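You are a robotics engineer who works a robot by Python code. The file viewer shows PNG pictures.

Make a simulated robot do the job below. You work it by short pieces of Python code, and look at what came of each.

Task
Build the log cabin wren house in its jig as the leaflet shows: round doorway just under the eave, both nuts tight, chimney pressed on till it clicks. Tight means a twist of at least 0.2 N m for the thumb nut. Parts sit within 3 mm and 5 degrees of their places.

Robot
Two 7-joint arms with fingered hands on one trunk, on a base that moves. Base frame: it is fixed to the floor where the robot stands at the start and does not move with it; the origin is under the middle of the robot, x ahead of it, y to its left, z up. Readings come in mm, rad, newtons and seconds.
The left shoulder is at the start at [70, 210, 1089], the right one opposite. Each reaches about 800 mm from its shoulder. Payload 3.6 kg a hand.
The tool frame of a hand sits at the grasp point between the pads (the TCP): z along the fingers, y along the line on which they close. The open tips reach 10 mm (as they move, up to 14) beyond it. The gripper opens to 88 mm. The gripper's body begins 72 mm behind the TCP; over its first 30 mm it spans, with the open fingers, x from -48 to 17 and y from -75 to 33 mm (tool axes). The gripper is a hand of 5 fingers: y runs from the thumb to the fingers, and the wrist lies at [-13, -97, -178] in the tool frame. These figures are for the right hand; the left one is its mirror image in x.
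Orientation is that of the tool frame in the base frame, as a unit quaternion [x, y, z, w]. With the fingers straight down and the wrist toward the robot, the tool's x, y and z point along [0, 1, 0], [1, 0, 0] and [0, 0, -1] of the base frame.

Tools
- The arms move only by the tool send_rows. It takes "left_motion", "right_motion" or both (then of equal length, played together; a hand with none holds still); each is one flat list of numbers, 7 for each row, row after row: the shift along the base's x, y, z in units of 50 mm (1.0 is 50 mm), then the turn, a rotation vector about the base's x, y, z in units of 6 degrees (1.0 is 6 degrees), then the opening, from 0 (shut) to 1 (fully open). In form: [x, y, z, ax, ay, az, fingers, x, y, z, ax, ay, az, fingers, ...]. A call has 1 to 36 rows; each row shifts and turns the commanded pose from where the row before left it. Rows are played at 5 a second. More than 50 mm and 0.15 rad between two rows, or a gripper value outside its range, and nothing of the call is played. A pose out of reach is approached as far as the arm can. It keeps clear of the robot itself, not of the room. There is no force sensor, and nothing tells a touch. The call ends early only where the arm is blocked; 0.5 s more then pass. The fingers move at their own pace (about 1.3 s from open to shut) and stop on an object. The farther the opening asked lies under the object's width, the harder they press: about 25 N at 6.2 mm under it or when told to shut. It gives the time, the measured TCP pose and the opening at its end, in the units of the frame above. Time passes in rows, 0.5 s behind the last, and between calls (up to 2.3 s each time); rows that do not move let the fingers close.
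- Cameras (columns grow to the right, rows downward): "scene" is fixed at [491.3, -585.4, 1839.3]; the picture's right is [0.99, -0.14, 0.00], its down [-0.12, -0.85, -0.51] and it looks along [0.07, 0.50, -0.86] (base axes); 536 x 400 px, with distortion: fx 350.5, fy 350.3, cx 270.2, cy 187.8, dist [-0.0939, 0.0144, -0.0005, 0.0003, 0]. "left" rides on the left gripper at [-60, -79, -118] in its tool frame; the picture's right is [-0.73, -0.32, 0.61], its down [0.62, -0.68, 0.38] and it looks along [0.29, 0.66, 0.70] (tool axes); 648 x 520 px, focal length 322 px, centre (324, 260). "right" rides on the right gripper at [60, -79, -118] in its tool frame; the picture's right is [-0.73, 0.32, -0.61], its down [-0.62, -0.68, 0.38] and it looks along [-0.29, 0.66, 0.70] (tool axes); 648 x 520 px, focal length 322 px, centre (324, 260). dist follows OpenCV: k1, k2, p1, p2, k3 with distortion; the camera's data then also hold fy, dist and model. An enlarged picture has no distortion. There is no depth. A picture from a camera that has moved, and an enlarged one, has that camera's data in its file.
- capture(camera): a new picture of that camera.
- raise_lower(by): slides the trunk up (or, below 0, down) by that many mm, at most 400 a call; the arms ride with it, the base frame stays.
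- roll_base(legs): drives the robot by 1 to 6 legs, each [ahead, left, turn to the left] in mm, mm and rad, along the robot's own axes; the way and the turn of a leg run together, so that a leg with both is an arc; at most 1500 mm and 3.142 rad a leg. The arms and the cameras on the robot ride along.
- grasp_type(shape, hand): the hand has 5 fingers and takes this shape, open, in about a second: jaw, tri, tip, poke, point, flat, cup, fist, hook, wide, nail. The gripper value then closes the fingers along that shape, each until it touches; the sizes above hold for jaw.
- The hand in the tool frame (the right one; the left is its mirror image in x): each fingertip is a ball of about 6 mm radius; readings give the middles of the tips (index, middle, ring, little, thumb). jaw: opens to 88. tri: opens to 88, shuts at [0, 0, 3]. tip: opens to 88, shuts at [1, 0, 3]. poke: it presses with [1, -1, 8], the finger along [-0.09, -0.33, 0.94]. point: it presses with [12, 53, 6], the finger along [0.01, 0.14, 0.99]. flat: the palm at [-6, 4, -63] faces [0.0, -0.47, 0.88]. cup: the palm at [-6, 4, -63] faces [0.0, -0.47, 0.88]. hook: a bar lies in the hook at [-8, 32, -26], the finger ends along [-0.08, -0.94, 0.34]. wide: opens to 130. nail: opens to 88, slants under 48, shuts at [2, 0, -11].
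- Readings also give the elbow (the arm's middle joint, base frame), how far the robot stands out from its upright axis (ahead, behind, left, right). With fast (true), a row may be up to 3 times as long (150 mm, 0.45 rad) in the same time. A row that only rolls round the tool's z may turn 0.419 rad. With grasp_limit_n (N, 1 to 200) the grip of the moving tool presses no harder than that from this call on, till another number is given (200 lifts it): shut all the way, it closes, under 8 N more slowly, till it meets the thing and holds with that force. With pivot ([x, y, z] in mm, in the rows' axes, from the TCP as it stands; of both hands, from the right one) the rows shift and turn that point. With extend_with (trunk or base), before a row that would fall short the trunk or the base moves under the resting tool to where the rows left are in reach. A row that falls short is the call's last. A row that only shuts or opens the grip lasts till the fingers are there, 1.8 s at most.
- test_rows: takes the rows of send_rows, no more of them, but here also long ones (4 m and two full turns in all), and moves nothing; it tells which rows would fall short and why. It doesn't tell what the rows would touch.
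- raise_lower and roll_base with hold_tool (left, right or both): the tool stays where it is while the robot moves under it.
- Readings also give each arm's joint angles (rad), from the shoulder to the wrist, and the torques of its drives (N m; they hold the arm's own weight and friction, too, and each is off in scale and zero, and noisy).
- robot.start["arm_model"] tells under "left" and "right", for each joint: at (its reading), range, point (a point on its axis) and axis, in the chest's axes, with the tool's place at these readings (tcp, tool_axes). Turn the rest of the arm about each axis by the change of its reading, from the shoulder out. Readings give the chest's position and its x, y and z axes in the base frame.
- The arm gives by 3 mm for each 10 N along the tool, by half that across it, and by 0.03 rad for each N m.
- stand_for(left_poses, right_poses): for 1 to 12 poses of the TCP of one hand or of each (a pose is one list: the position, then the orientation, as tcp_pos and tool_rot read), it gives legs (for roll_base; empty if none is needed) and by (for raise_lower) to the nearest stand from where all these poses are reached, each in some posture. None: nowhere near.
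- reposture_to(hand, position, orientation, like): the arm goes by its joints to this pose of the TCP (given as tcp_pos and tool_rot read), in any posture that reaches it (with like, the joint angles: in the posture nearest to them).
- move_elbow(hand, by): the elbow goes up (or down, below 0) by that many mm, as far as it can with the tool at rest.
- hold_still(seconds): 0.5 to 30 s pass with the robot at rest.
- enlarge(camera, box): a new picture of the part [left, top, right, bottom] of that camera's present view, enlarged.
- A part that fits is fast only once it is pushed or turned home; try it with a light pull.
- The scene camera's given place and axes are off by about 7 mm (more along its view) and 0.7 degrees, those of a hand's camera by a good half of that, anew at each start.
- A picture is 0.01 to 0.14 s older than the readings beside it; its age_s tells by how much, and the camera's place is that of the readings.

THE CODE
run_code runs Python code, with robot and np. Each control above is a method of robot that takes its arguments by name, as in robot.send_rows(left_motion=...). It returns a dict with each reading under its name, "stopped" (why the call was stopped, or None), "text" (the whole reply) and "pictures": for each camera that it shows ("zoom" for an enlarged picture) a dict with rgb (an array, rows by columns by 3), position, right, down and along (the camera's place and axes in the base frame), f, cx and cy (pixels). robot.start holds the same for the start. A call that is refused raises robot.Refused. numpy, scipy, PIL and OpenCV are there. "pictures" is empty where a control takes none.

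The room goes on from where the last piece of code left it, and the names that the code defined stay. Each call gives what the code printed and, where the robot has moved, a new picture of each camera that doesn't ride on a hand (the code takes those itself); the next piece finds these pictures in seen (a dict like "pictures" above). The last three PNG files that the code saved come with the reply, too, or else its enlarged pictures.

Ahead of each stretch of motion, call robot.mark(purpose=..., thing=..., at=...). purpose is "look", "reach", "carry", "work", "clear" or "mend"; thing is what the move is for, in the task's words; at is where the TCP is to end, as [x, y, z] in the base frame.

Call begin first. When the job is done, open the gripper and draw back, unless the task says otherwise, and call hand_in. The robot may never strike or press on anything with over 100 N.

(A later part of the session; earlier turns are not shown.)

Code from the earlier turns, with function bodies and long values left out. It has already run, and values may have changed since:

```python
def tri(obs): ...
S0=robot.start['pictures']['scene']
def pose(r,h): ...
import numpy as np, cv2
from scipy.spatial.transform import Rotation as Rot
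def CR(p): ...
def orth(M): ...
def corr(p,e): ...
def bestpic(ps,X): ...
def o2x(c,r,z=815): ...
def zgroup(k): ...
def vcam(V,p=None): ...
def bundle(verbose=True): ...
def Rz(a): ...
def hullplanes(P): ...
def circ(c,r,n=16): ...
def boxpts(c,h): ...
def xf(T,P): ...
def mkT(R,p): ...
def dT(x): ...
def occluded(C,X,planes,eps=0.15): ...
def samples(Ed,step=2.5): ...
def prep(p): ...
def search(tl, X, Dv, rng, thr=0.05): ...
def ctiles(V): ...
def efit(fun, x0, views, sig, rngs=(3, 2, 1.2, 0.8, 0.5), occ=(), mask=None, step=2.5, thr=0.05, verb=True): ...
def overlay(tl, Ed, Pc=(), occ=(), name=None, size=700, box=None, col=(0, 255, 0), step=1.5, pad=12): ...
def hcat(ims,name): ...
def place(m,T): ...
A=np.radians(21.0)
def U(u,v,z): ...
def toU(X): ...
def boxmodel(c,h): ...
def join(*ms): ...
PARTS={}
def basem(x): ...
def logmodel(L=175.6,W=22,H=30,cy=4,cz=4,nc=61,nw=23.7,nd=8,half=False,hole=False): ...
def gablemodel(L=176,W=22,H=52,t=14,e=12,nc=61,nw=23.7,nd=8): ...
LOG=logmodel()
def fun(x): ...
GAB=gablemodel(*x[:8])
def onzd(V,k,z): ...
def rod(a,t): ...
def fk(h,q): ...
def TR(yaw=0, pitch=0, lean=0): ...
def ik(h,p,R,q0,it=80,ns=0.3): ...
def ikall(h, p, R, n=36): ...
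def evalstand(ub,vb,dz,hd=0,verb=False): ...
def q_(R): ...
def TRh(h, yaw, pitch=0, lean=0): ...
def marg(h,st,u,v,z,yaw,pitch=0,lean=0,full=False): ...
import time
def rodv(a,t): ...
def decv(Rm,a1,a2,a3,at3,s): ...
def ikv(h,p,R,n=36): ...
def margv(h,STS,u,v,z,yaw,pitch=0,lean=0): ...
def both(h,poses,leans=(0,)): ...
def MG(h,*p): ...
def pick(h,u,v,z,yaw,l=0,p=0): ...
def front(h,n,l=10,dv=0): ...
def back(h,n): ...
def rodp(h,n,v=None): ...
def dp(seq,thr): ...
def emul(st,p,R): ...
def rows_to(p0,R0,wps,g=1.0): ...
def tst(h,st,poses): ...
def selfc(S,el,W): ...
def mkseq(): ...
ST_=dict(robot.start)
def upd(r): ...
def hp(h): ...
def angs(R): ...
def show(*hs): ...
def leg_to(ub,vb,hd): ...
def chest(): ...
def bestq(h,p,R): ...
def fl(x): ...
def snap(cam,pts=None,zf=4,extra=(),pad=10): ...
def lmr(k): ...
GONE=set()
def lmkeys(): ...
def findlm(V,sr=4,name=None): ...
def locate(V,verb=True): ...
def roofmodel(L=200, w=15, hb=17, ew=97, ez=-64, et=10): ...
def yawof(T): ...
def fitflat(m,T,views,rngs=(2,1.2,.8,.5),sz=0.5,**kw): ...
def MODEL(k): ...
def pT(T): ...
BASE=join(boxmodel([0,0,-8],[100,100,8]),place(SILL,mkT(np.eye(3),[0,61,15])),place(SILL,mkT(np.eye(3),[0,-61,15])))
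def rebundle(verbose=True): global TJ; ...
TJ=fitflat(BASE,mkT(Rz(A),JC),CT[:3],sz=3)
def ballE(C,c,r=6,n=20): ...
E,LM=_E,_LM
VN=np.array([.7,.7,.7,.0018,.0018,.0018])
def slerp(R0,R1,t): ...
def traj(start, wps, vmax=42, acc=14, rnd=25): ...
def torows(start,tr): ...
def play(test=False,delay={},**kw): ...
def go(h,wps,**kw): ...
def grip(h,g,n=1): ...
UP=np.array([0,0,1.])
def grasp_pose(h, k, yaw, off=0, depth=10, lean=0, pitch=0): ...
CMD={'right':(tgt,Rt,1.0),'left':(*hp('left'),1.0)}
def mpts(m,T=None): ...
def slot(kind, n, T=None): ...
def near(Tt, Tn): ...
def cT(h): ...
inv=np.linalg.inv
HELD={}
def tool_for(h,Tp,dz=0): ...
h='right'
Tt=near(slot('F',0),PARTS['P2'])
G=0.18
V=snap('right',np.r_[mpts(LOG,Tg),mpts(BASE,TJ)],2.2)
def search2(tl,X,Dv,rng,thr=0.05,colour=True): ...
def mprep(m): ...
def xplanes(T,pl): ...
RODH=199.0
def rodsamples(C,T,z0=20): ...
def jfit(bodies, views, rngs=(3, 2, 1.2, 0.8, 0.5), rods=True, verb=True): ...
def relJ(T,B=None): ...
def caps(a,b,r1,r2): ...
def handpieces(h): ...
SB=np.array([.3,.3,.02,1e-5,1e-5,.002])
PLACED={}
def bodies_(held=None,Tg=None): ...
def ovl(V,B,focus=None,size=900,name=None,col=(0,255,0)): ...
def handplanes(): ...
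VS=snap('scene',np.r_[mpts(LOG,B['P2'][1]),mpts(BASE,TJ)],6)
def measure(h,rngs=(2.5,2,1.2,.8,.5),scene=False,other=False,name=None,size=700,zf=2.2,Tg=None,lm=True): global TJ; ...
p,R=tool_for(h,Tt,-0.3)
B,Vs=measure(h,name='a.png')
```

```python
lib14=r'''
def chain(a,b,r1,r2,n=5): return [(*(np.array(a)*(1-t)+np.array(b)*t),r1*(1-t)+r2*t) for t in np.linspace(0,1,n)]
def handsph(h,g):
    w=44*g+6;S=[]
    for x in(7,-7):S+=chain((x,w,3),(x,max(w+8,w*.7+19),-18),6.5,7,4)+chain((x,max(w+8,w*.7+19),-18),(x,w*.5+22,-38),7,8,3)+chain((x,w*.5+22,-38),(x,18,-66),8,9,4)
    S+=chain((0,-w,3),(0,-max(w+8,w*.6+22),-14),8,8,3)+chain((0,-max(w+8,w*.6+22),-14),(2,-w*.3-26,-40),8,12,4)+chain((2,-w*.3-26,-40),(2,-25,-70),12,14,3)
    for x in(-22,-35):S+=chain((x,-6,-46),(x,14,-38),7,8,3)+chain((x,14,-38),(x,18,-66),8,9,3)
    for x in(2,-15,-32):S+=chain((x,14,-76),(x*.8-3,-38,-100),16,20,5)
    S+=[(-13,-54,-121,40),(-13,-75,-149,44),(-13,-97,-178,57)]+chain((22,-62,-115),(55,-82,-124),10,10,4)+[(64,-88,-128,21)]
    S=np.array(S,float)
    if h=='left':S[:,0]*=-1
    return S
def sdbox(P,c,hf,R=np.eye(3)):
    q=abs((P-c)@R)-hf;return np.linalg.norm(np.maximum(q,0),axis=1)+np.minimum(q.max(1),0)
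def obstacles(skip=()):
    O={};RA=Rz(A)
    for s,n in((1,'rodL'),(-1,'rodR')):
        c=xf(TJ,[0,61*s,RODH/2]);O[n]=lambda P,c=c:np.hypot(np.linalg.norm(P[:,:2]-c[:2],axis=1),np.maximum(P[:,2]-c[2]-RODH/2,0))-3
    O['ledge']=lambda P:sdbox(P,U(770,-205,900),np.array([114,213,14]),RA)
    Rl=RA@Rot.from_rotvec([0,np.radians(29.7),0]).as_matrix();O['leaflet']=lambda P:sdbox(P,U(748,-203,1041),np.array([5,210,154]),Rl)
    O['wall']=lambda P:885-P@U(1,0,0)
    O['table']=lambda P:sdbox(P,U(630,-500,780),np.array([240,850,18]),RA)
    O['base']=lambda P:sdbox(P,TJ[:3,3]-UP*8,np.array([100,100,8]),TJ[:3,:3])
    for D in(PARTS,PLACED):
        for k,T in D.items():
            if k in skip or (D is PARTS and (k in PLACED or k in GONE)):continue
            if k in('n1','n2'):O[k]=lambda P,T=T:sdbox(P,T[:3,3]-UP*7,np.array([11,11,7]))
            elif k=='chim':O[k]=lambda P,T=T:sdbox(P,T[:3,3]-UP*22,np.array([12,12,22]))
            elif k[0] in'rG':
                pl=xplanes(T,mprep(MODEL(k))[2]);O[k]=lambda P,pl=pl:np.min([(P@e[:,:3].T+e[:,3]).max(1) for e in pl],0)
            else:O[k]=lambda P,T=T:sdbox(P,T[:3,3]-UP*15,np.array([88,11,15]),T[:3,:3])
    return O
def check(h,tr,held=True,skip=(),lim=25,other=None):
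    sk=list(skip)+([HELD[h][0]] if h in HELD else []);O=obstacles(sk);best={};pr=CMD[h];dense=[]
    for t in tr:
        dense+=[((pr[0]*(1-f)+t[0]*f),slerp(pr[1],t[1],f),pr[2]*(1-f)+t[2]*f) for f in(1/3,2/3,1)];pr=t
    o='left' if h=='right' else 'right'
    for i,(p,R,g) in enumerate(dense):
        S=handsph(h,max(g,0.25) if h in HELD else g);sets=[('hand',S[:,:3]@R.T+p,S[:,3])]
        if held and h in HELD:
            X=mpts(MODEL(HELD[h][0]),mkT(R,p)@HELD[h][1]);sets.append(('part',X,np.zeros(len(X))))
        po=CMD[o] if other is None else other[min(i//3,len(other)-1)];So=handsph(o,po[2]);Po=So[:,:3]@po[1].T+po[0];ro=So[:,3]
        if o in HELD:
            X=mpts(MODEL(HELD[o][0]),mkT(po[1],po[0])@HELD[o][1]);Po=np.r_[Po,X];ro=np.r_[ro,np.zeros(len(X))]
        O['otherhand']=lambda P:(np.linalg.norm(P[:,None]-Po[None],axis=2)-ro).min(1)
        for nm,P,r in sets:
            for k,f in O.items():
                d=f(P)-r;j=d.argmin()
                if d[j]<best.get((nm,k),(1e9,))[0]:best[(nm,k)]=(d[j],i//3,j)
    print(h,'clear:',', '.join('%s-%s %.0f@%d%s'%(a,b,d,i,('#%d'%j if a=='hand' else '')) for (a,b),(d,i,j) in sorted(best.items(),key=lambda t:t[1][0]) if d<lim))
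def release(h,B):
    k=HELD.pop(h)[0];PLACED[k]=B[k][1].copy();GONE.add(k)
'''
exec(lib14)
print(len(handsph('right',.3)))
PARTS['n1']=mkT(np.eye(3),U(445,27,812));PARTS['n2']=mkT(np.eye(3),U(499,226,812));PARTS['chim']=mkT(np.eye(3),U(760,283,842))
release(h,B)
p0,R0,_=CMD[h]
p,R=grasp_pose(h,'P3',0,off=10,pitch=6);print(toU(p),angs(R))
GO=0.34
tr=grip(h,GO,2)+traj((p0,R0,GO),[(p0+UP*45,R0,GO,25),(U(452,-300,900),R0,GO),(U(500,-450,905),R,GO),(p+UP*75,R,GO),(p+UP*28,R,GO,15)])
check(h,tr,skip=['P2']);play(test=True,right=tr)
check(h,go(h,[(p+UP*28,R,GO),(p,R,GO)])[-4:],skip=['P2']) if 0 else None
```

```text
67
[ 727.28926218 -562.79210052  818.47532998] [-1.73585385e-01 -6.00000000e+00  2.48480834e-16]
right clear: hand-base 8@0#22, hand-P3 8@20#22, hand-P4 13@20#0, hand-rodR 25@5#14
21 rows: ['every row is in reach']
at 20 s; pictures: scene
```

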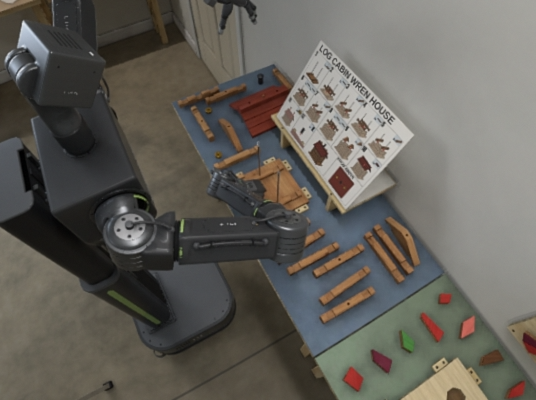

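```python
robot.mark(purpose="clear",thing="plain log",at=fl(p0+UP*45))
robot.mark(purpose="reach",thing="plain log",at=fl(p))
r=play(right=tr);show('right')
def lookpart(h,k,others=(),name=None,zf=2.2,size=800):
    # where the hand truly is with respect to the parts on the table
    ks=[k]+list(others);V=snap(h,np.concatenate([mpts(MODEL(j),PARTS[j]) for j in ks]),zf)
    B={'base':[BASE,TJ.copy(),SB*0.01]}
    for j in ks:B[j]=[MODEL(j),PARTS[j].copy(),np.array([.3,.3,.1,1e-4,1e-4,.003])]
    vn=VN.copy();VN[:]=[1.5,1.5,1.5,.003,.003,.003];jfit(B,[V],rngs=(2,2,2,1.2,.8,.5),rods=False,verb=False);VN[:]=vn
    q=vcam(V);q0=corr(V['p'],E[h]);Dc=mkT(CR(q),q['position'])@inv(mkT(CR(q0),q0['position']));Tt_=Dc@mkT(V['tool'][1],V['tool'][0])
    e=Tt_[:3,3]-CMD[h][0];print('true tool - cmd',toU(e).round(2),np.degrees(Rz(-A)@Rot.from_matrix(Tt_[:3,:3]@CMD[h][1].T).as_rotvec()).round(2),'part moved',toU(B[k][1][:3,3]-PARTS[k][:3,3]).round(2))
    if name:ovl(V,B,k,size,name)
    return e,V
e,V=lookpart(h,'P3',['P4','GR'],'a.png')
```

```text
right 21 rows; err [-0.8 -0.3 -0.3] [-0.21  0.02  0.29] gap 29.6
{"right joints allow a turn about the tool's z of": [0.0, 0.0]}
right [ 726.5 -563.   846.2] [ 0.14 -5.98 -0.21] gap 29.6 q [ 1.4   0.83 -2.06  1.02  1.44 -0.26  0.46]
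t 26.2 base [  70.9 -160.4] -0.26 chest z 1218.7
true tool - cmd [-1.64 -0.48  0.13] [-0.28 -0.13  0.29] part moved [ 0.82 -0.05  0.06]
at 26 s; pictures: scene, a.png
```

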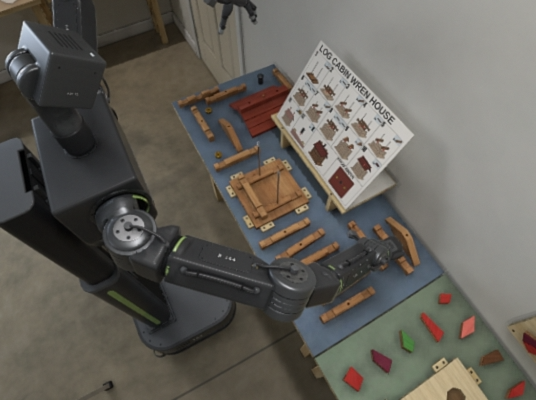

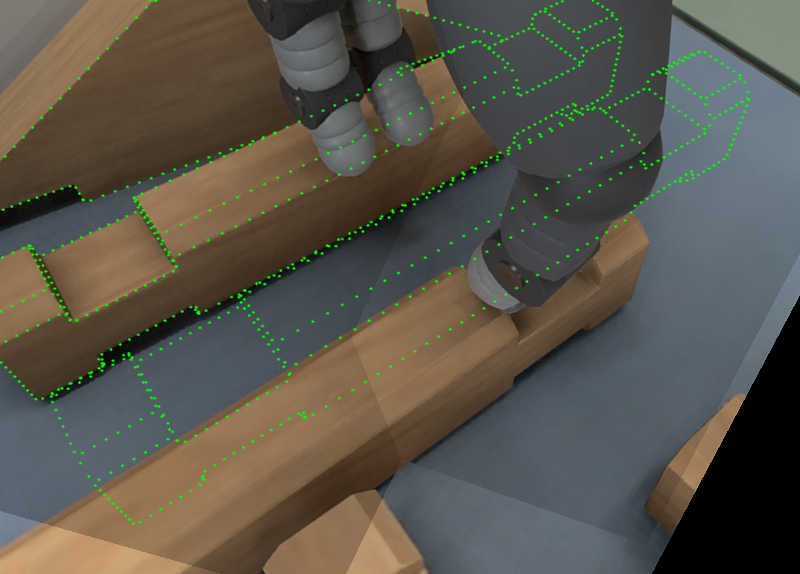

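```python
bx=[U(u,v,z) for u in(480,620,700,840) for v in(-420,-550,-680) for z in(800,850)]
VS=snap('scene',bx,5);B={k:[MODEL(k),PARTS[k]] for k in('P3','P4','GR','B3','DU','B4','P1')}
m=join(*[place(b[0],b[1]) for b in B.values()])
hcat([overlay(ctiles(VS),*m,size=900,step=3),V['p']['rgb']],'a.png')
print(r['text'])
```

```text
time_s: 26.2
left_tcp_pos: [523.3, 273.6, 1264.8]
left_tool_rot: [0.567, 0.824, -0.001, -0.001]
left_finger_gap: 87.7
left_shape: jaw
left_fingertips: [[-4.7, 49.3, 2.1], [9.1, 50.1, 2.7], [22.7, 49.8, -0.1], [36.2, 47.2, -16.4], [-0.3, -50.2, 1.4]]
left_joint angles: [-0.36, 2.393, 0.698, 1.813, 1.901, -1.054, 0.796]
left_joint torques: [7.61, 5.33, 4.9, -4.69, -0.19, 0.33, 0.21]
left_elbow: [140.6, 315.2, 1432.7]
right_tcp_pos: [880.0, -265.3, 846.2]
right_tool_rot: [0.565, 0.824, 0.042, 0.031]
right_finger_gap: 29.6
right_shape: tri
right_fingertips: [[7.8, 21.3, 4.4], [-7.7, 20.7, 3.4], [-20.7, -6.4, -45.4], [-31.0, -7.3, -52.2], [-0.3, -22.3, 1.4]]
right_joint angles: [1.405, 0.834, -2.061, 1.018, 1.445, -0.264, 0.461]
right_joint torques: [15.2, 1.37, 3.9, -1.08, -0.06, 0.5, 0.05]
right_elbow: [543.8, -414.7, 1169.7]
right joints allow a turn about the tool's z of: [0.0, 0.0]
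trunk travel left (down, up): [-755.0, 185.0]
robot x, y, heading: [123.7, -124.3, 0.362]
stands out: [706.0, 267.0, 484.0, 493.0]
chest position: [126.7, -123.5, 1218.7]
chest axes: [[0.9334, 0.3589, -0.0028], [-0.3589, 0.9334, 0.0004], [0.0027, 0.0007, 1.0]]
at 26 s; pictures: a.png
```

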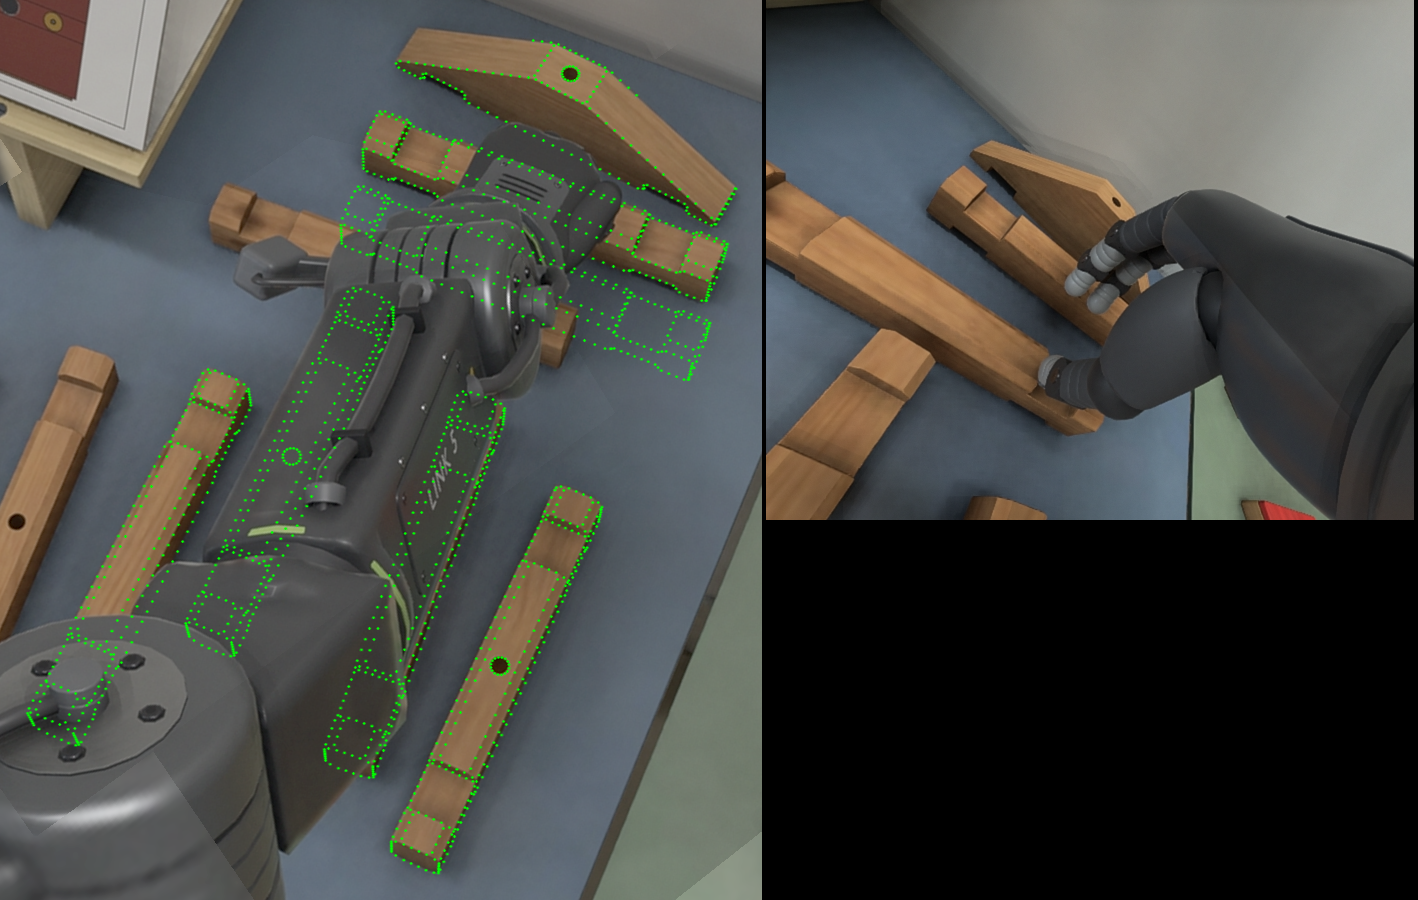

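```python
Tn=mkT(Rz(A+np.radians(93)),U(702,-513,828.3))
V=snap('right',np.r_[mpts(LOG,Tn),mpts(LOG,PARTS['P4']),mpts(GAB,PARTS['GR']),mpts(LOG,PARTS['B3'])],2.2)
B={'base':[BASE,TJ.copy(),SB*0.01]}
for j in('P4','GR','B3'):B[j]=[MODEL(j),PARTS[j].copy(),np.array([.2,.2,.1,1e-4,1e-4,.002])]
B['P3']=[LOG,Tn,np.array([10,10,.1,1e-4,1e-4,.1])]
jfit(B,[V,VS],rngs=(8,8,6,5,4,3,2,1.2,.8,.5),rods=False);print(pT(B['P3'][1]),V['n'].round(4))
hcat([ovl(V,B,'P3',800),ovl(VS,B,'P3',500)],'a.png')
```

```text
base [-0.  0.  0.] yaw 0.00 tilt 0.00 roll 0.00 n [(1004, 2.25)] sd [0. 0. 0.]
  P4 [ 236.62 -370.83   12.93] yaw 90.02 tilt -0.00 roll -0.00 n [(142, 0.08), (255, 0.15)] sd [0.1  0.09 0.09]
  GR [ 286.79 -362.14   35.21] yaw 83.44 tilt 0.00 roll 0.00 n [(96, 0.07), (175, 0.1)] sd [0.11 0.1  0.09]
  B3 [  68.11 -318.45   13.02] yaw 0.16 tilt -0.00 roll -0.00 n [(75, 0.07)] sd [0.12 0.13 0.09]
  P3 [ 175.07 -320.61   12.72] yaw 91.60 tilt -0.00 roll -0.00 n [(233, 0.07), (150, 0.14)] sd [0.11 0.09 0.09]
(array([ 706.74, -515.52,  828.25]), array([91.47, -0.  , -0.  ])) [ 2.326e-01  7.720e-02 -4.313e-01 -5.000e-04  7.000e-04 -3.000e-04]
at 26 s; pictures: a.png
```

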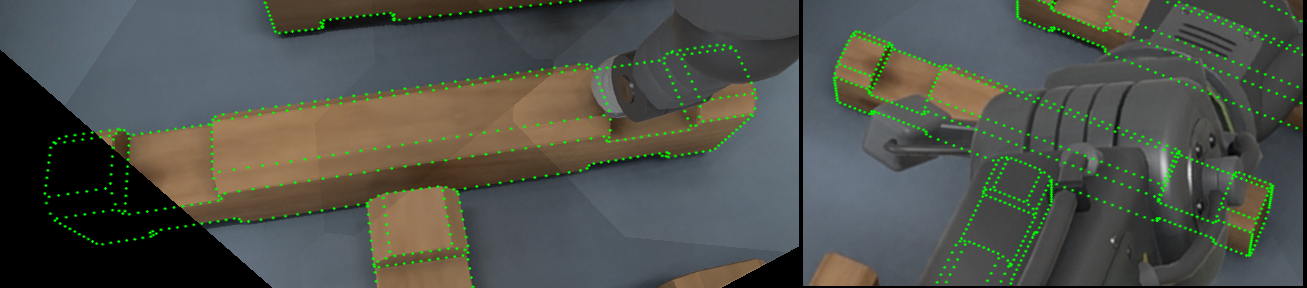

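```python
PARTS['P3']=B['P3'][1].copy()
p,R=grasp_pose(h,'P4',0,off=10,pitch=6);p=p+U(1.5,0,0);GO=0.36
tr=go(h,[(p+UP*31,R,GO,25),(p,R,GO,12)],rnd=10)
check(h,tr)
if play(test=True,right=tr):
    robot.mark(purpose="reach",thing="plain log",at=fl(p))
    r=play(right=tr);show('right')
    e,V=lookpart(h,'P4',['P3','GR'],'a.png')
```

```text
right clear: hand-GR -2@4#14, hand-P4 1@4#22, hand-P3 5@0#22, hand-table 7@5#22
6 rows: ['every row is in reach']
right 6 rows; err [ 1.5  0.5 -0. ] [-0.11  0.09  0.23] gap 30.6
{"right joints allow a turn about the tool's z of": [0.0, 0.0]}
right [ 771.3 -555.4  818.4] [ 0.13 -5.91 -0.11] gap 30.6 q [ 1.17  0.56 -1.66  0.45  1.91 -0.39 -0.28]
t 28.0 base [  70.9 -160.4] -0.26 chest z 1218.7
true tool - cmd [ 1.6  -0.07 -0.1 ] [-0.23  0.05  0.29] part moved [-0.02  0.04 -0.03]
at 28 s; pictures: scene, a.png
```

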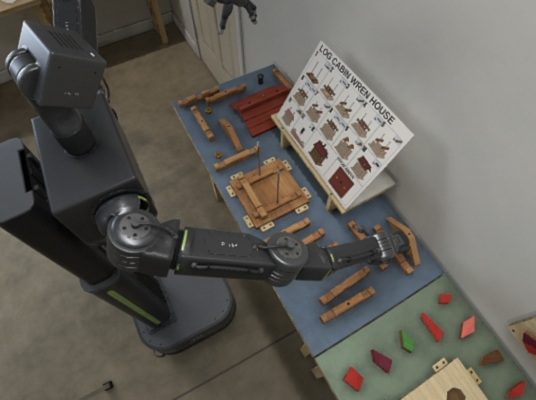

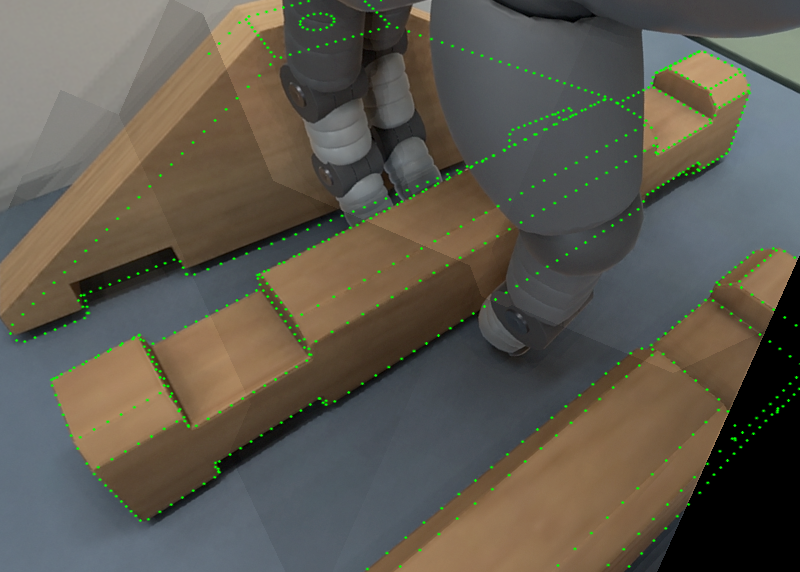

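```python
VS=snap('scene',mpts(GAB,PARTS['GR']),6)
B={'base':[BASE,TJ.copy(),SB*0.01],'P4':[LOG,PARTS['P4'].copy(),np.array([.2,.2,.1,1e-4,1e-4,.002])]}
T=PARTS['GR'].copy();piv=xf(T,[0,-11,-51.4]);D=mkT(Rot.from_rotvec(U(0,1,0)*0.15).as_matrix(),[0,0,0]);T[:3,3]-=piv;T=D@T;T[:3,3]+=piv
B['GR']=[GAB,T,np.array([6,6,3,.2,.2,.1])]
jfit(B,[V,VS],rngs=(6,5,4,3,2,1.2,.8,.5),rods=False,verb=['GR']);print(pT(B['GR'][1]),pT(PARTS['GR']))
hcat([ovl(V,B,'GR',700),ovl(VS,B,'GR',500)],'a.png');print(ST_['right_fingertips'])
```

```text
GR [ 294.95 -363.23   36.09] yaw 83.35 tilt -0.10 roll 9.32 n [(53, 0.03), (121, 0.1)] sd [0.21 0.16 0.23]
(array([ 826.52, -558.42,  851.62]), array([83.22, -0.1 ,  9.32])) (array([ 818.59, -557.32,  850.8 ]), array([83.32,  0.  ,  0.  ]))
[[7.8, 21.3, 4.4], [-8.0, 21.5, 3.2], [-20.7, -6.4, -45.4], [-31.0, -7.3, -52.2], [0.1, -22.4, 1.8]]
at 28 s; pictures: a.png
```

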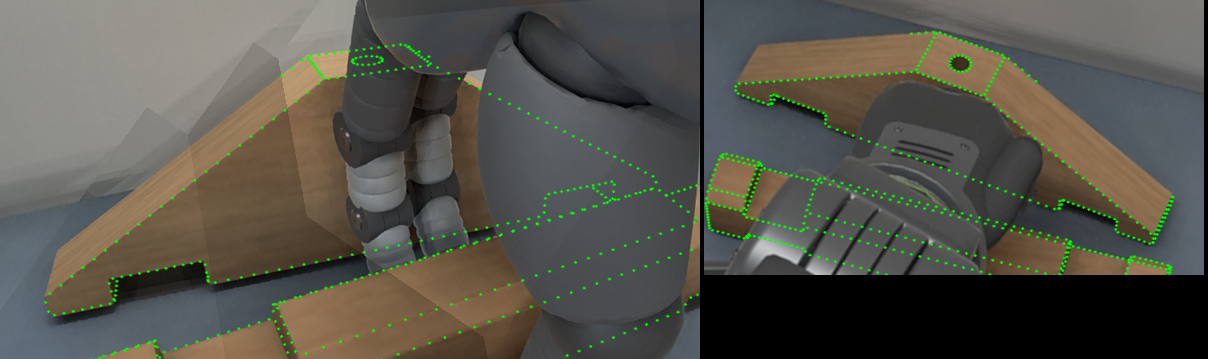

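```python
lib14=lib14.replace("w*.5+22","w*.5+29").replace("w*.7+19","w*.7+21").replace("(x,18,-66),8,9,4","(x,22,-66),8,9,4")
lib14=lib14.replace("if d<lim))\n","if d<lim))\n    return min(d for (a,b),(d,i,j) in best.items() if a=='hand')\n")
exec(lib14)
def run(h,tr,purpose,thing,skip=(),minc=2,at=None,**kw):
    c=check(h,tr,skip=skip)
    if c<minc:print('NOT RUN: clearance');return None
    if not play(test=True,**{h:tr}):print('NOT RUN: reach');return None
    robot.mark(purpose=purpose,thing=thing,at=fl(tr[-1][0] if at is None else at));r=play(**{h:tr},**kw);show(h);return r
HELD[h]=('P4',inv(cT(h))@PARTS['P4'])
r=play(right=grip(h,G));print(ST_['right_fingertips'])
Tt=near(slot('K',0),PARTS['P4']);p,R=tool_for(h,Tt,0);p0,R0,_=CMD[h];print(toU(p))
tr=go(h,[(p0+U(-12,0,14),R0,G,10),(p0+U(-25,0,70),R0,G),(U(620,-500,990),R,G),(U(596,-390,1050),R,G),(p+UP*214,R,G),(p+UP*130,R,G,25)])
check(h,go(h,[(p+UP*214,R,G),(p,R,G)])[-5:],skip=['GR'])
r=run(h,tr,'carry','plain log',skip=['GR'],at=p);print(toU(np.array(ST_['right_elbow'])))
```

```text
right 1 rows; err [ 1.2  0.4 -0.5] [-0.11  0.08  0.08] gap 17.6
{"right joints allow a turn about the tool's z of": [0.0, 0.0]}
[[7.3, 14.0, 4.2], [-7.4, 14.3, 2.8], [-20.8, -3.5, -53.5], [-31.8, -4.3, -59.0], [0.0, -15.9, 2.5]]
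[ 594.92869199 -184.64765615  835.53299672]
right clear: hand-ledge -19@0#0, hand-leaflet -12@0#16, part-ledge -7@0, hand-rodR -1@0#66, part-base 0@4, part-leaflet 6@0, hand-base 7@4#22, part-P3 11@0, hand-rodL 13@1#63, part-table 18@4, hand-P3 18@0#22, part-B3 18@0, hand-table 25@4#22
right clear: part-table 2@0, hand-P3 6@1#24, hand-table 9@0#22, part-P3 23@3
21 rows: ['every row is in reach']
right 21 rows; err [1.  0.4 0.5] [-0.2   0.02  0.09] gap 16.5
{"right joints allow a turn about the tool's z of": [1.571, -1.047]}
right [ 596.  -184.2  966. ] [-0.02 -5.98 -0.2 ] gap 16.5 q [ 1.79  0.35 -2.09  1.93  0.79 -1.19  1.87]
t 36.1 base [  70.9 -160.4] -0.26 chest z 1216.3
[ 433.58509758 -454.04015588 1268.4       ]
at 36 s; pictures: scene
```

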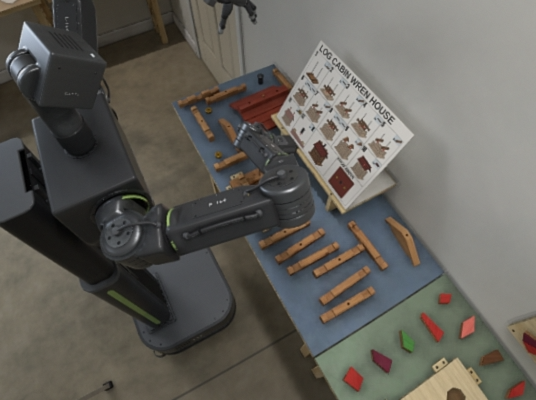

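```python
B,Vs=measure(h,rngs=(5,4,3,2,1.2,.8,.5),name='a.png',scene=True)
p,R=tool_for(h,Tt,0);print(toU(p),angs(R))
tr=go(h,[(p+UP*100,R,G),(p+UP*19,R,G,20)]);check(h,go(h,[(p+UP*100,R,G),(p,R,G,20)]))
bx=[U(u,v,z) for u in(430,520,640) for v in(-100,-200,-300) for z in(950,1050,1150)]
VS=snap('scene',bx,4);S=handsph(h,.25);Pw=S[:,:3]@hp(h)[1].T+hp(h)[0];tl=ctiles(VS)
overlay(tl,np.concatenate([ballE(tl[0]['position'],c,r_) for c,r_ in zip(Pw[-8:],S[-8:,3])]),size=800,name='b.png',pad=40,step=3);
```

```text
base [-0. -0.  0.] yaw -0.00 tilt 0.00 roll -0.00 n [(436, 0.1), (179, 0.2)] sd [0.06 0.07 0.02]
  P2 [-6.054e+01  1.000e-02  3.068e+01] yaw 89.93 tilt 0.06 roll 0.37 n [(115, 0.12)] sd [0.23 0.25 0.28]
  P4 [ 57.74  -0.65 162.88] yaw 91.09 tilt -0.99 roll -0.67 n [(216, 0.18)] sd [0.22 0.1  0.18]
  cam n [(array([-0.6, -0.7,  0.4]), array([ 0.1, -0. , -1.2]), 8)]
[ 598.37100875 -184.26992152  832.40797749] [-1.08470823 -5.34460922 -1.01069224]
right clear: part-base 0@7, hand-base 4@7#22, hand-rodL 6@3#63, hand-ledge 16@5#6, part-table 18@7, hand-rodR 19@3#59, hand-table 22@7#22
at 36 s; pictures: a.png, b.png
```

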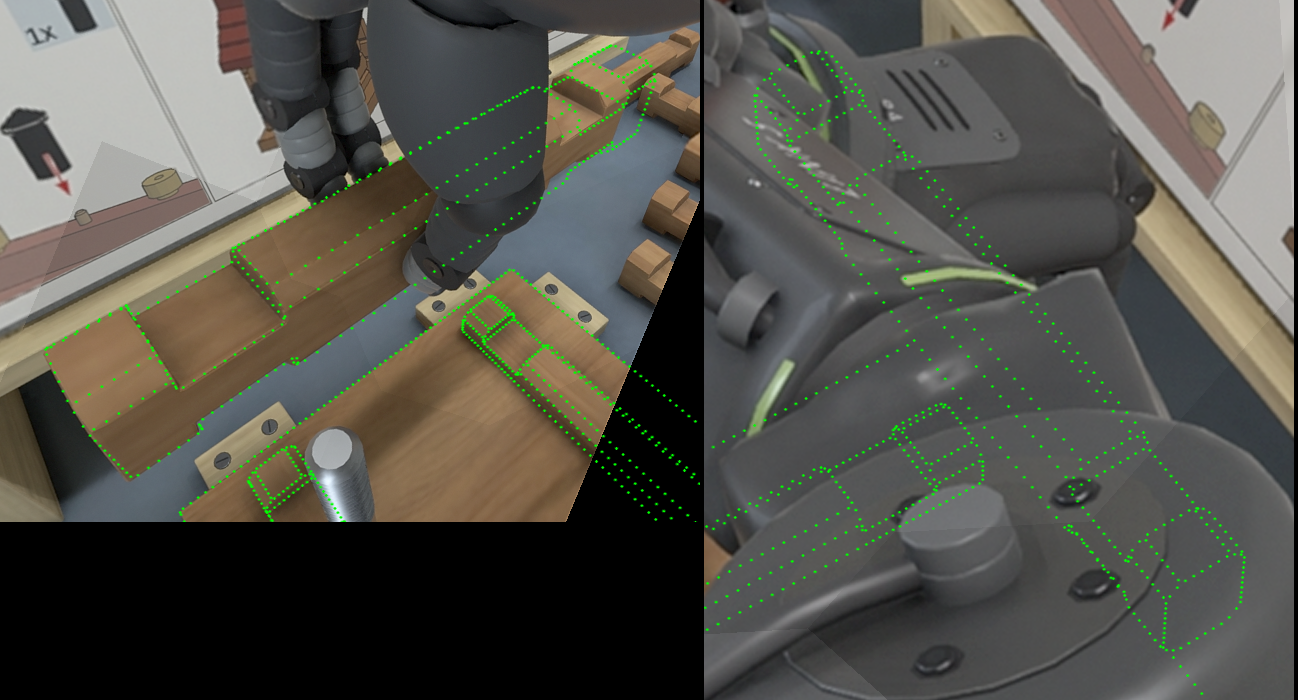

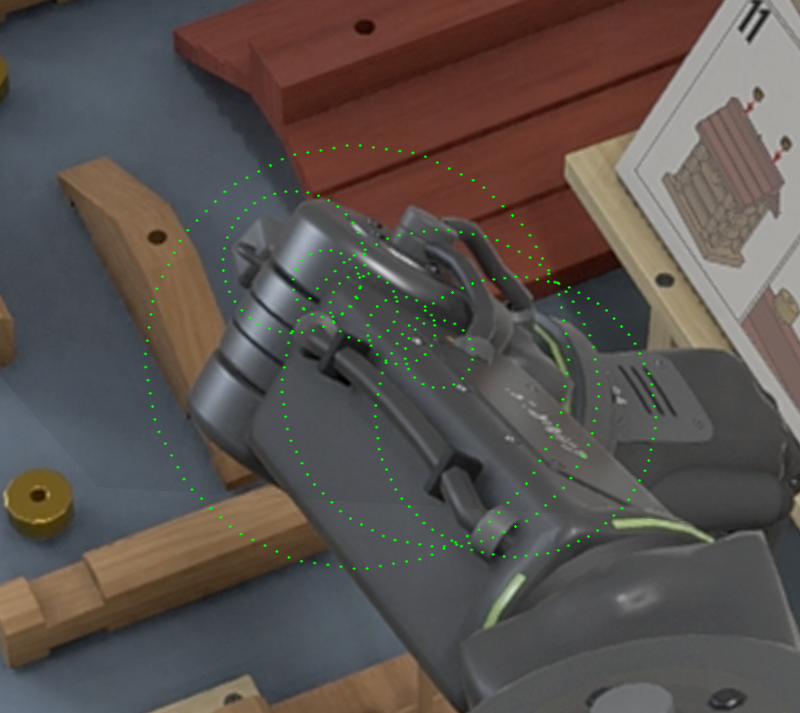

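```python
# stalk from the two start pictures (mirror symmetry)
def zcam(h,marks):
    P,Rm=pose(robot.start,h);s=1 if h=='right' else -1;X=P+np.array([[60*s,-79,-118],[0,0,0],[-13*s,-97,-178]])@Rm.T;d=(X-S0['position'])@CR(S0);n=d[:,:2]/d[:,2:]
    Am=np.r_[np.c_[n[:,0],np.ones(3),np.zeros(3)],np.c_[n[:,1],np.zeros(3),np.ones(3)]];f,cx,cy=np.linalg.lstsq(Am,np.array(marks,float).T.ravel(),rcond=None)[0]
    q=corr(dict(S0,dist=None,f=f,fy=f,cx=cx,cy=cy),E['scene']);M=np.diag([s,1,1.])@Rm.T
    return dict(q,position=M@(q['position']-P),right=M@q['right'],down=M@q['down'],along=M@q['along'])
za=zcam('right',[(283,75),(730,527),(135,256)]);zb=zcam('left',[(399,538),(692,702),(289,184)])
for nm,pa,pb in[('root',(268,160),(420,460)),('end',(232,103),(385,497)),('cam',(208,48),(347,532))]:
    X,e=tri([(za,pa),(zb,pb)]);print(nm,X.round(),np.round(e,1))
def score(B,k,V,rng=0.6):
    tl=ctiles(V);C=tl[0]['position'];X,D,_=mprep(B[k][0]);T=B[k][1];X=xf(T,X);D=D@T[:3,:3].T
    pl=[e for j in B for e in xplanes(B[j][1],mprep(B[j][0])[2])];v=~occluded(C,X,pl);N,S,PP=search2(tl,X[v],D[v],rng);r_=((X[v]-C)*N).sum(1)
    return float((np.minimum(S/0.25,1)*np.exp(-(r_/0.3)**2)).sum())
def multifit(B,k,Vs,n=8,amp=(2.5,.03),rngs=(4,3,2,1.2,.7),seed=0):
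    rs=np.random.RandomState(seed);res=[];T0=B[k][1].copy();C=vcam(Vs[0])['position'];n0=[V['n'].copy() for V in Vs]
    for i in range(n):
        T=T0.copy()
        if i:T[:3,3]+=rs.randn(3)*amp[0];T[:3,:3]=Rot.from_rotvec(rs.randn(3)*amp[1]).as_matrix()@T[:3,:3]
        for j in range(1):
            def fun(x):
                return mkT(Rot.from_rotvec(x[3:]).as_matrix()@T[:3,:3],T[:3,3]+x[:3])
        Bi={'base':[NONE,TJ,SB],k:[B[k][0],T,B[k][2]]};vn=VN.copy();VN[:]=1e-4
        Vi=[dict(V,n=np.zeros(6),t=[corr(p,V['n']) for p in V['t']],p=corr(V['p'],V['n']),obs={}) for V in Vs if V['cam']!='scene']
        jfit(Bi,Vi,rngs=rngs,rods=False,verb=False);VN[:]=vn
        res.append((sum(score(Bi,k,V) for V in Vi),Bi[k][1]))
    res.sort(key=lambda t:-t[0]);print('  scores',[round(t[0]) for t in res]);B[k][1]=res[0][1]
NONE=boxmodel([0,0,-500],[.5,.5,.5])
t0=time.time();B['P4'][1]=cT(h)@inv(mkT(R0,p0))@PARTS['P4'];multifit(B,'P4',Vs[:1]);jfit(B,Vs[:1],rngs=(1,.7,.5));print(time.time()-t0)
ovl(Vs[0],B,'P4',900,'a.png');
```

```text
root [  37.  -74. -132.] [5.9 5.9]
end [  52.  -83. -132.] [4.1 4.1]
cam [  66.  -90. -132.] [0.8 0.8]
  scores [184, 117, 116, 112, 94, 69, 62, 53]
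  base [0. 0. 0.] yaw 0.00 tilt 0.00 roll 0.00 n [(436, 0.1)] sd [0.07 0.08 0.02]
  P2 [-6.053e+01  6.000e-02  3.068e+01] yaw 89.92 tilt 0.06 roll 0.37 n [] sd [0.5 0.5 0.3]
  P4 [ 60.66  -0.38 159.24] yaw 93.68 tilt -4.05 roll -1.77 n [(270, 0.12)] sd [0.21 0.1  0.15]
2.2372403144836426
at 36 s; pictures: a.png
```

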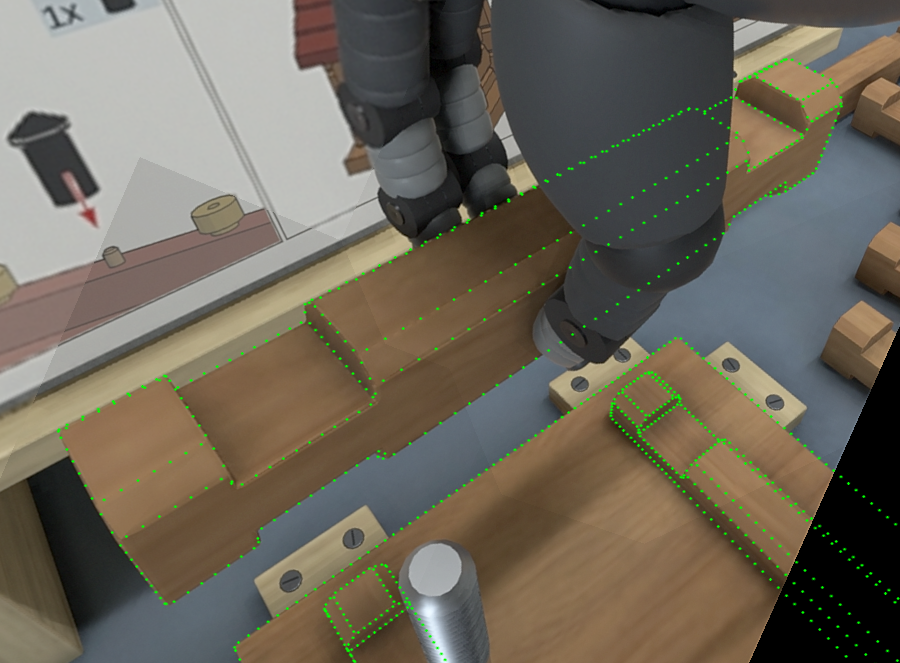

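```python
print(ST_['right_fingertips'])
lib14=lib14.replace("chain((22,-62,-115),(55,-82,-124),10,10,4)+[(64,-88,-128,21)]","chain((25,-66,-128),(54,-84,-132),9,9,4)+[(66,-90,-132,21)]")
exec(lib14)
HELD[h]=('P4',inv(cT(h))@B['P4'][1])
print(HELD[h][1].round(3))
p,R=tool_for(h,Tt,0);print(toU(p),angs(R))
check(h,go(h,[(p+UP*100,R,G),(p,R,G,20)]))
```

```text
[[6.8, 12.9, 3.7], [-7.0, 13.6, 2.8], [-21.1, -4.1, -55.1], [-31.8, -4.3, -59.0], [-0.2, -17.2, 2.4]]
[[  0.995  -0.062  -0.072 -10.462]
 [ -0.056  -0.995   0.078  -1.008]
 [ -0.077  -0.074  -0.994  -9.397]
 [  0.      0.      0.      1.   ]]
[ 595.76908598 -185.01757815  835.5100739 ] [-3.34977633 -4.48069572 -4.16711958]
right clear: part-base 0@7, hand-rodL 4@4#63, hand-base 8@7#22, hand-ledge 17@5#6, part-table 18@7
at 36 s; pictures: none, as the robot has not moved
```

```python
def rolled(T,deg,z=-19):
    return T@mkT(np.eye(3),[0,0,z])@mkT(Rot.from_rotvec([np.radians(deg),0,0]).as_matrix(),[0,0,0])@mkT(np.eye(3),[0,0,-z])
def measure(h,rngs=(2.5,2,1.2,.8,.5),scene=False,other=False,name=None,size=700,zf=2.2,Tg=None,lm=True,n=8,amp=(1.5,.025)):
    k=HELD[h][0]
    if Tg is None:Tg=cT(h)@HELD[h][1]
    B=bodies_(k,Tg.copy());pts=np.r_[mpts(MODEL(k),Tg),mpts(BASE,TJ)]
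    Vs=[snap(h,np.concatenate([pts]+[mpts(MODEL(j),PLACED[j]) for j in list(PLACED)[-2:]]),zf)]
    if other:Vs.append(snap('left' if h=='right' else 'right',pts,4))
    if scene:Vs.append(snap('scene',pts,6))
    for V in Vs:
        V['n']=np.zeros(6)
        if V['cam']!='scene' and lm:
            findlm(V,sr=3);locate(V,False)
    if n:multifit(B,k,Vs,n=n,amp=amp)
    jfit(B,Vs,rngs=(1.5,1.2,.8,.5) if n else rngs,verb=[k,'base']+list(PLACED)[-2:])
    print('  cam n',[(V['n'][:3].round(1),(V['n'][3:]*1e3).round(1),len(V['obs'])) for V in Vs if V['cam']!='scene'],'score',round(score(B,k,Vs[0])))
    HELD[h]=(k,inv(cT(h))@B[k][1])
    if name:hcat([ovl(V,B,k,size) for V in Vs],name)
    return B,Vs
p,R=tool_for(h,rolled(Tt,-1.5),0);print(toU(p),angs(R))
r=run(h,go(h,[(p+UP*100+U(-3,-2,0),R,G,25),(p+UP*50+U(-2,-1,0),R,G,20),(p+UP*20,R,G,12)],rnd=12),'carry','plain log',at=p)
print(ST_['right_fingertips'],toU(np.array(ST_['right_elbow'])))
B,Vs=measure(h,name='a.png',size=900)
```

```text
[ 595.53329184 -185.01703448  835.56828424] [-3.357492   -5.97832557 -4.08247465]
right clear: hand-rodL 7@7#62, hand-ledge 19@7#6, part-base 20@7
8 rows: ['every row is in reach']
right 8 rows; err [-0.5 -0.1  0.4] [-0.21  0.01 -0.08] gap 17.3
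{"right joints allow a turn about the tool's z of": [1.396, -1.222]}
right [ 595.1 -185.2  856. ] [-3.41 -5.99 -4.29] gap 17.3 q [ 1.54  0.22 -2.19  1.71  0.62 -1.21  1.99]
t 38.4 base [  70.9 -160.4] -0.26 chest z 1221.3
[[8.2, 12.3, 3.8], [-8.6, 15.2, 2.7], [-21.0, -6.0, -49.7], [-31.2, -5.9, -54.9], [0.0, -17.9, 2.4]] [ 445.83672206 -415.14751265 1196.7       ]
  scores [210, 209, 209, 209, 107, 77, 63, 61]
  base [ 0.  0. -0.] yaw -0.00 tilt 0.00 roll 0.00 n [(281, 0.07)] sd [0.17 0.12 0.02]
  P2 [-60.62   0.16  30.74] yaw 90.01 tilt 0.02 roll 0.38 n [] sd [0.5 0.5 0.3]
  P4 [59.71 -0.42 48.86] yaw 90.06 tilt -3.29 roll -1.29 n [(287, 0.1)] sd [0.18 0.14 0.13]
  cam n [(array([ 0.9, -0.5,  0.2]), array([ 0.4, -0.3, -1.3]), 2)] score 209
at 38 s; pictures: scene, a.png
```

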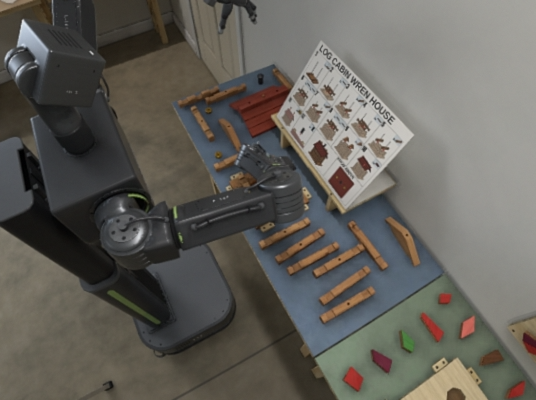

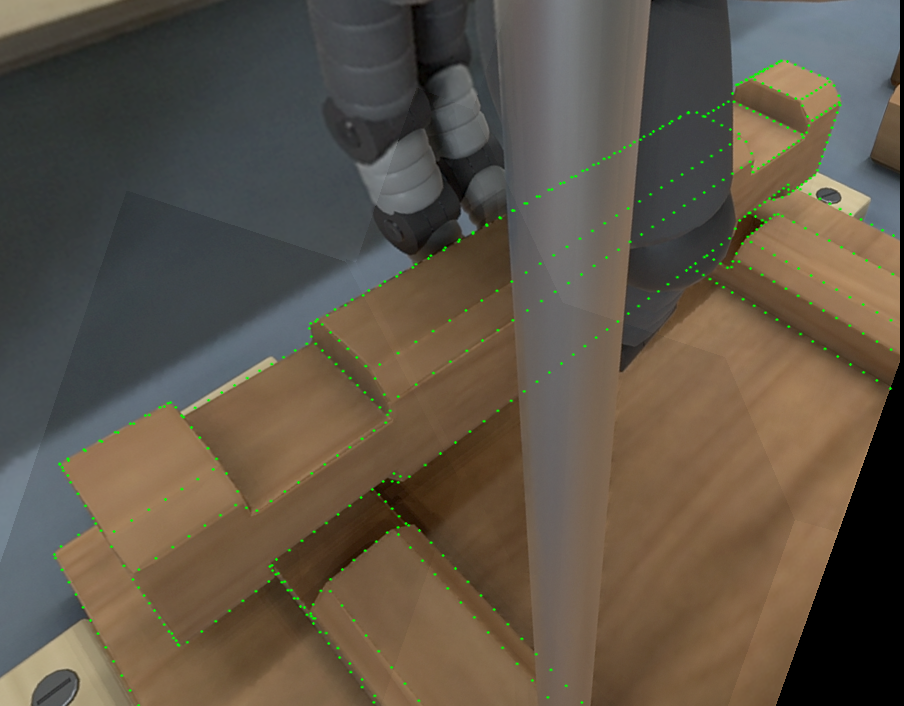

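```python
def aim(h,Tt,dz,kt=0.,kr=0.,pt=(0,0,-25),dt=0):
    Tc=cT(h)@HELD[h][1];y,t,r_=Rot.from_matrix(Tt[:3,:3].T@Tc[:3,:3]).as_euler('ZYX')
    R=Tt[:3,:3]@Rot.from_euler('ZYX',[0,t*(1-kt)+np.radians(dt),r_*(1-kr)]).as_matrix();pt=np.array(pt,float)
    return tool_for(h,mkT(R,xf(Tt,pt)-R@pt),dz)
G=0.0
p,R=aim(h,Tt,14.5)
r=run(h,go(h,[(p+UP*3,R,G,4),(p,R,G,4)],rnd=1),'carry','plain log',at=p-UP*14.5)
print(ST_['right_fingertips'])
B,Vs=measure(h,name='a.png',size=700)
```

```text
right clear: hand-rodL 7@1#63, part-base 9@1, hand-ledge 18@1#6, hand-base 23@1#22
2 rows: ['every row is in reach']
right 2 rows; err [-1.3 -0.2 -0.2] [-0.21  0.   -0.09] gap 12.0
{"right joints allow a turn about the tool's z of": [1.396, -1.222]}
right [ 595.1 -186.2  851. ] [-3.41 -5.99 -4.29] gap 12.0 q [ 1.53  0.22 -2.2   1.7   0.61 -1.2   1.99]
t 39.4 base [  70.9 -160.4] -0.26 chest z 1221.3
[[6.2, 12.6, 4.5], [-4.9, 13.0, 2.9], [-20.9, -3.3, -54.6], [-31.1, -4.1, -59.0], [0.2, -14.9, 1.8]]
  scores [226, 226, 226, 226, 226, 225, 225, 102]
  base [-0.  0.  0.] yaw -0.00 tilt 0.00 roll 0.00 n [(268, 0.05)] sd [0.17 0.12 0.02]
  P2 [-60.57   0.21  30.73] yaw 89.97 tilt 0.02 roll 0.38 n [] sd [0.5 0.5 0.3]
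  P4 [61.64 -2.07 44.11] yaw 89.12 tilt -5.31 roll -2.24 n [(300, 0.08)] sd [0.18 0.13 0.11]
  cam n [(array([ 0.8, -0.9,  1.5]), array([ 0.7, -0.5,  0.4]), 2)] score 226
at 39 s; pictures: scene, a.png
```

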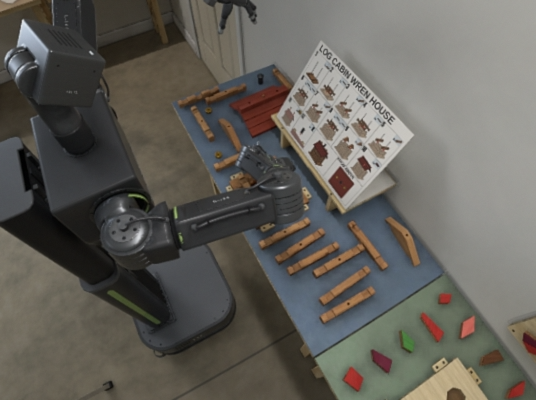

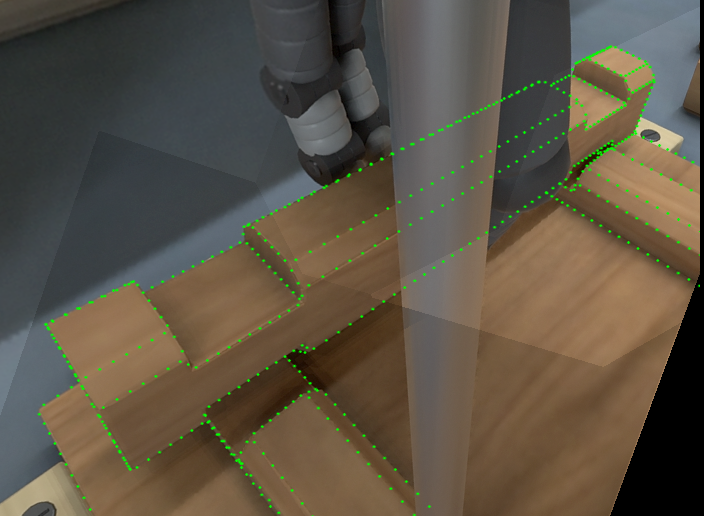

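```python
p,R=aim(h,Tt,0,kt=0.3);print(toU(p-CMD[h][0]))
r=run(h,go(h,[(p+UP*13.5,R,G,3),(p,R,G,4)],rnd=1),'carry','plain log')
print(ST_['right_fingertips'])
B,Vs=measure(h,name='a.png',size=700,Tg=Tt)
```

```text
[ -1.62203384   0.26794331 -14.48335976]
right clear: part-base -6@6, hand-rodL 7@0#63, hand-base 8@6#22, part-table 12@6, hand-ledge 18@0#6
7 rows: ['every row is in reach']
right 7 rows; err [-1.2 -0.1  5.3] [ 0.37 -0.18  0.04] gap 11.5
{"right joints allow a turn about the tool's z of": [1.396, -1.222]}
right [ 593.5 -185.8  842. ] [-2.27 -6.2  -5.3 ] gap 11.5 q [ 1.5   0.22 -2.17  1.68  0.59 -1.22  1.95]
t 41.5 base [  70.9 -160.5] -0.26 chest z 1217.7
[[12.1, 11.0, 2.9], [-7.1, 13.7, 2.7], [-21.0, -3.0, -55.5], [-31.1, -4.1, -59.0], [0.3, -15.3, 1.9]]
  scores [197, 109, 102, 100, 100, 99, 90, 44]
  base [0. 0. 0.] yaw 0.00 tilt 0.00 roll -0.00 n [(265, 0.06)] sd [0.15 0.1  0.02]
  P2 [-60.5    0.37  30.74] yaw 89.88 tilt 0.02 roll 0.38 n [] sd [0.5 0.5 0.3]
  P4 [59.6  -0.75 37.74] yaw 93.75 tilt -1.11 roll -3.79 n [(277, 0.09)] sd [0.16 0.1  0.11]
  cam n [(array([ 0.9, -1. ,  0.4]), array([0.4, 0.8, 2. ]), 4)] score 198
at 41 s; pictures: scene, a.png
```

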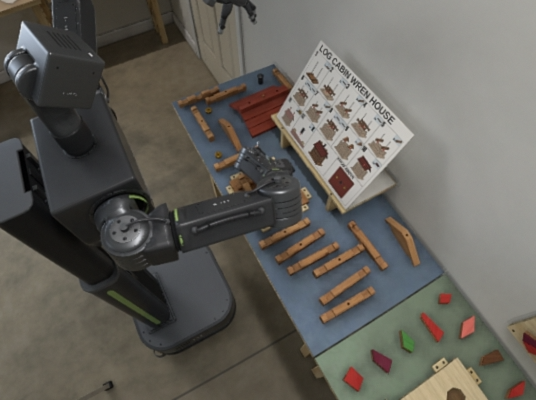

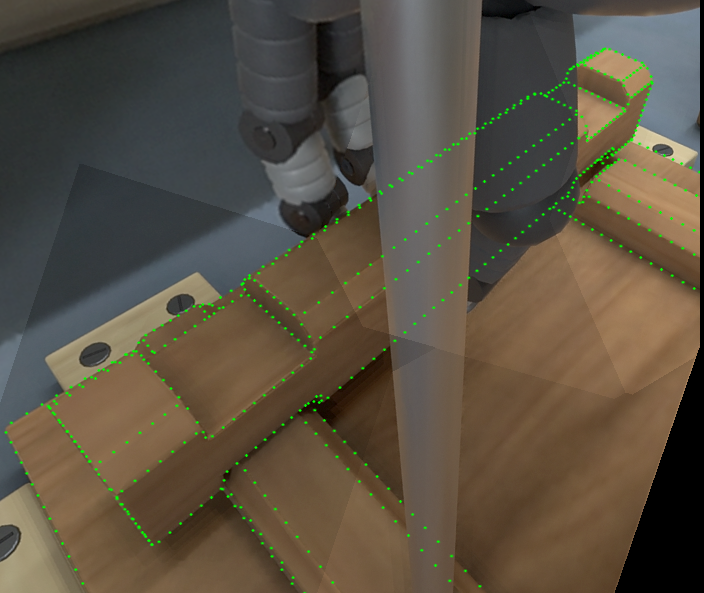

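```python
p0,R0,_=CMD[h];G=0.2
robot.mark(purpose="mend",thing="plain log",at=fl(p0+UP*5.5))
r=play(right=[(p0+UP*3,R0,0.2),(p0+UP*5.5,R0,0.2),(p0+UP*5.5,R0,0.2)])
print(ST_['right_fingertips'])
B,Vs=measure(h,name='a.png',size=700,Tg=B['P4'][1])
```

```text
right 3 rows; err [-1.4 -0.4 -0.3] [0.28 0.17 0.01] gap 20.1
{"right joints allow a turn about the tool's z of": [1.396, -1.222]}
[[11.8, 14.8, 3.6], [-7.4, 15.8, 3.2], [-21.0, -3.0, -55.5], [-31.1, -4.1, -59.0], [0.5, -18.8, 1.8]]
  scores [204, 204, 204, 203, 203, 203, 202, 88]
  base [0. 0. 0.] yaw -0.00 tilt 0.00 roll 0.00 n [(267, 0.05)] sd [0.15 0.1  0.02]
  P2 [-60.43   0.24  30.74] yaw 89.95 tilt 0.02 roll 0.38 n [] sd [0.5 0.5 0.3]
  P4 [59.04 -0.94 37.66] yaw 93.69 tilt -1.22 roll -5.16 n [(277, 0.08)] sd [0.16 0.1  0.11]
  cam n [(array([ 0.1, -0.5, -0.2]), array([ 0.2, -0.5, -1.2]), 4)] score 204
at 43 s; pictures: scene, a.png
```

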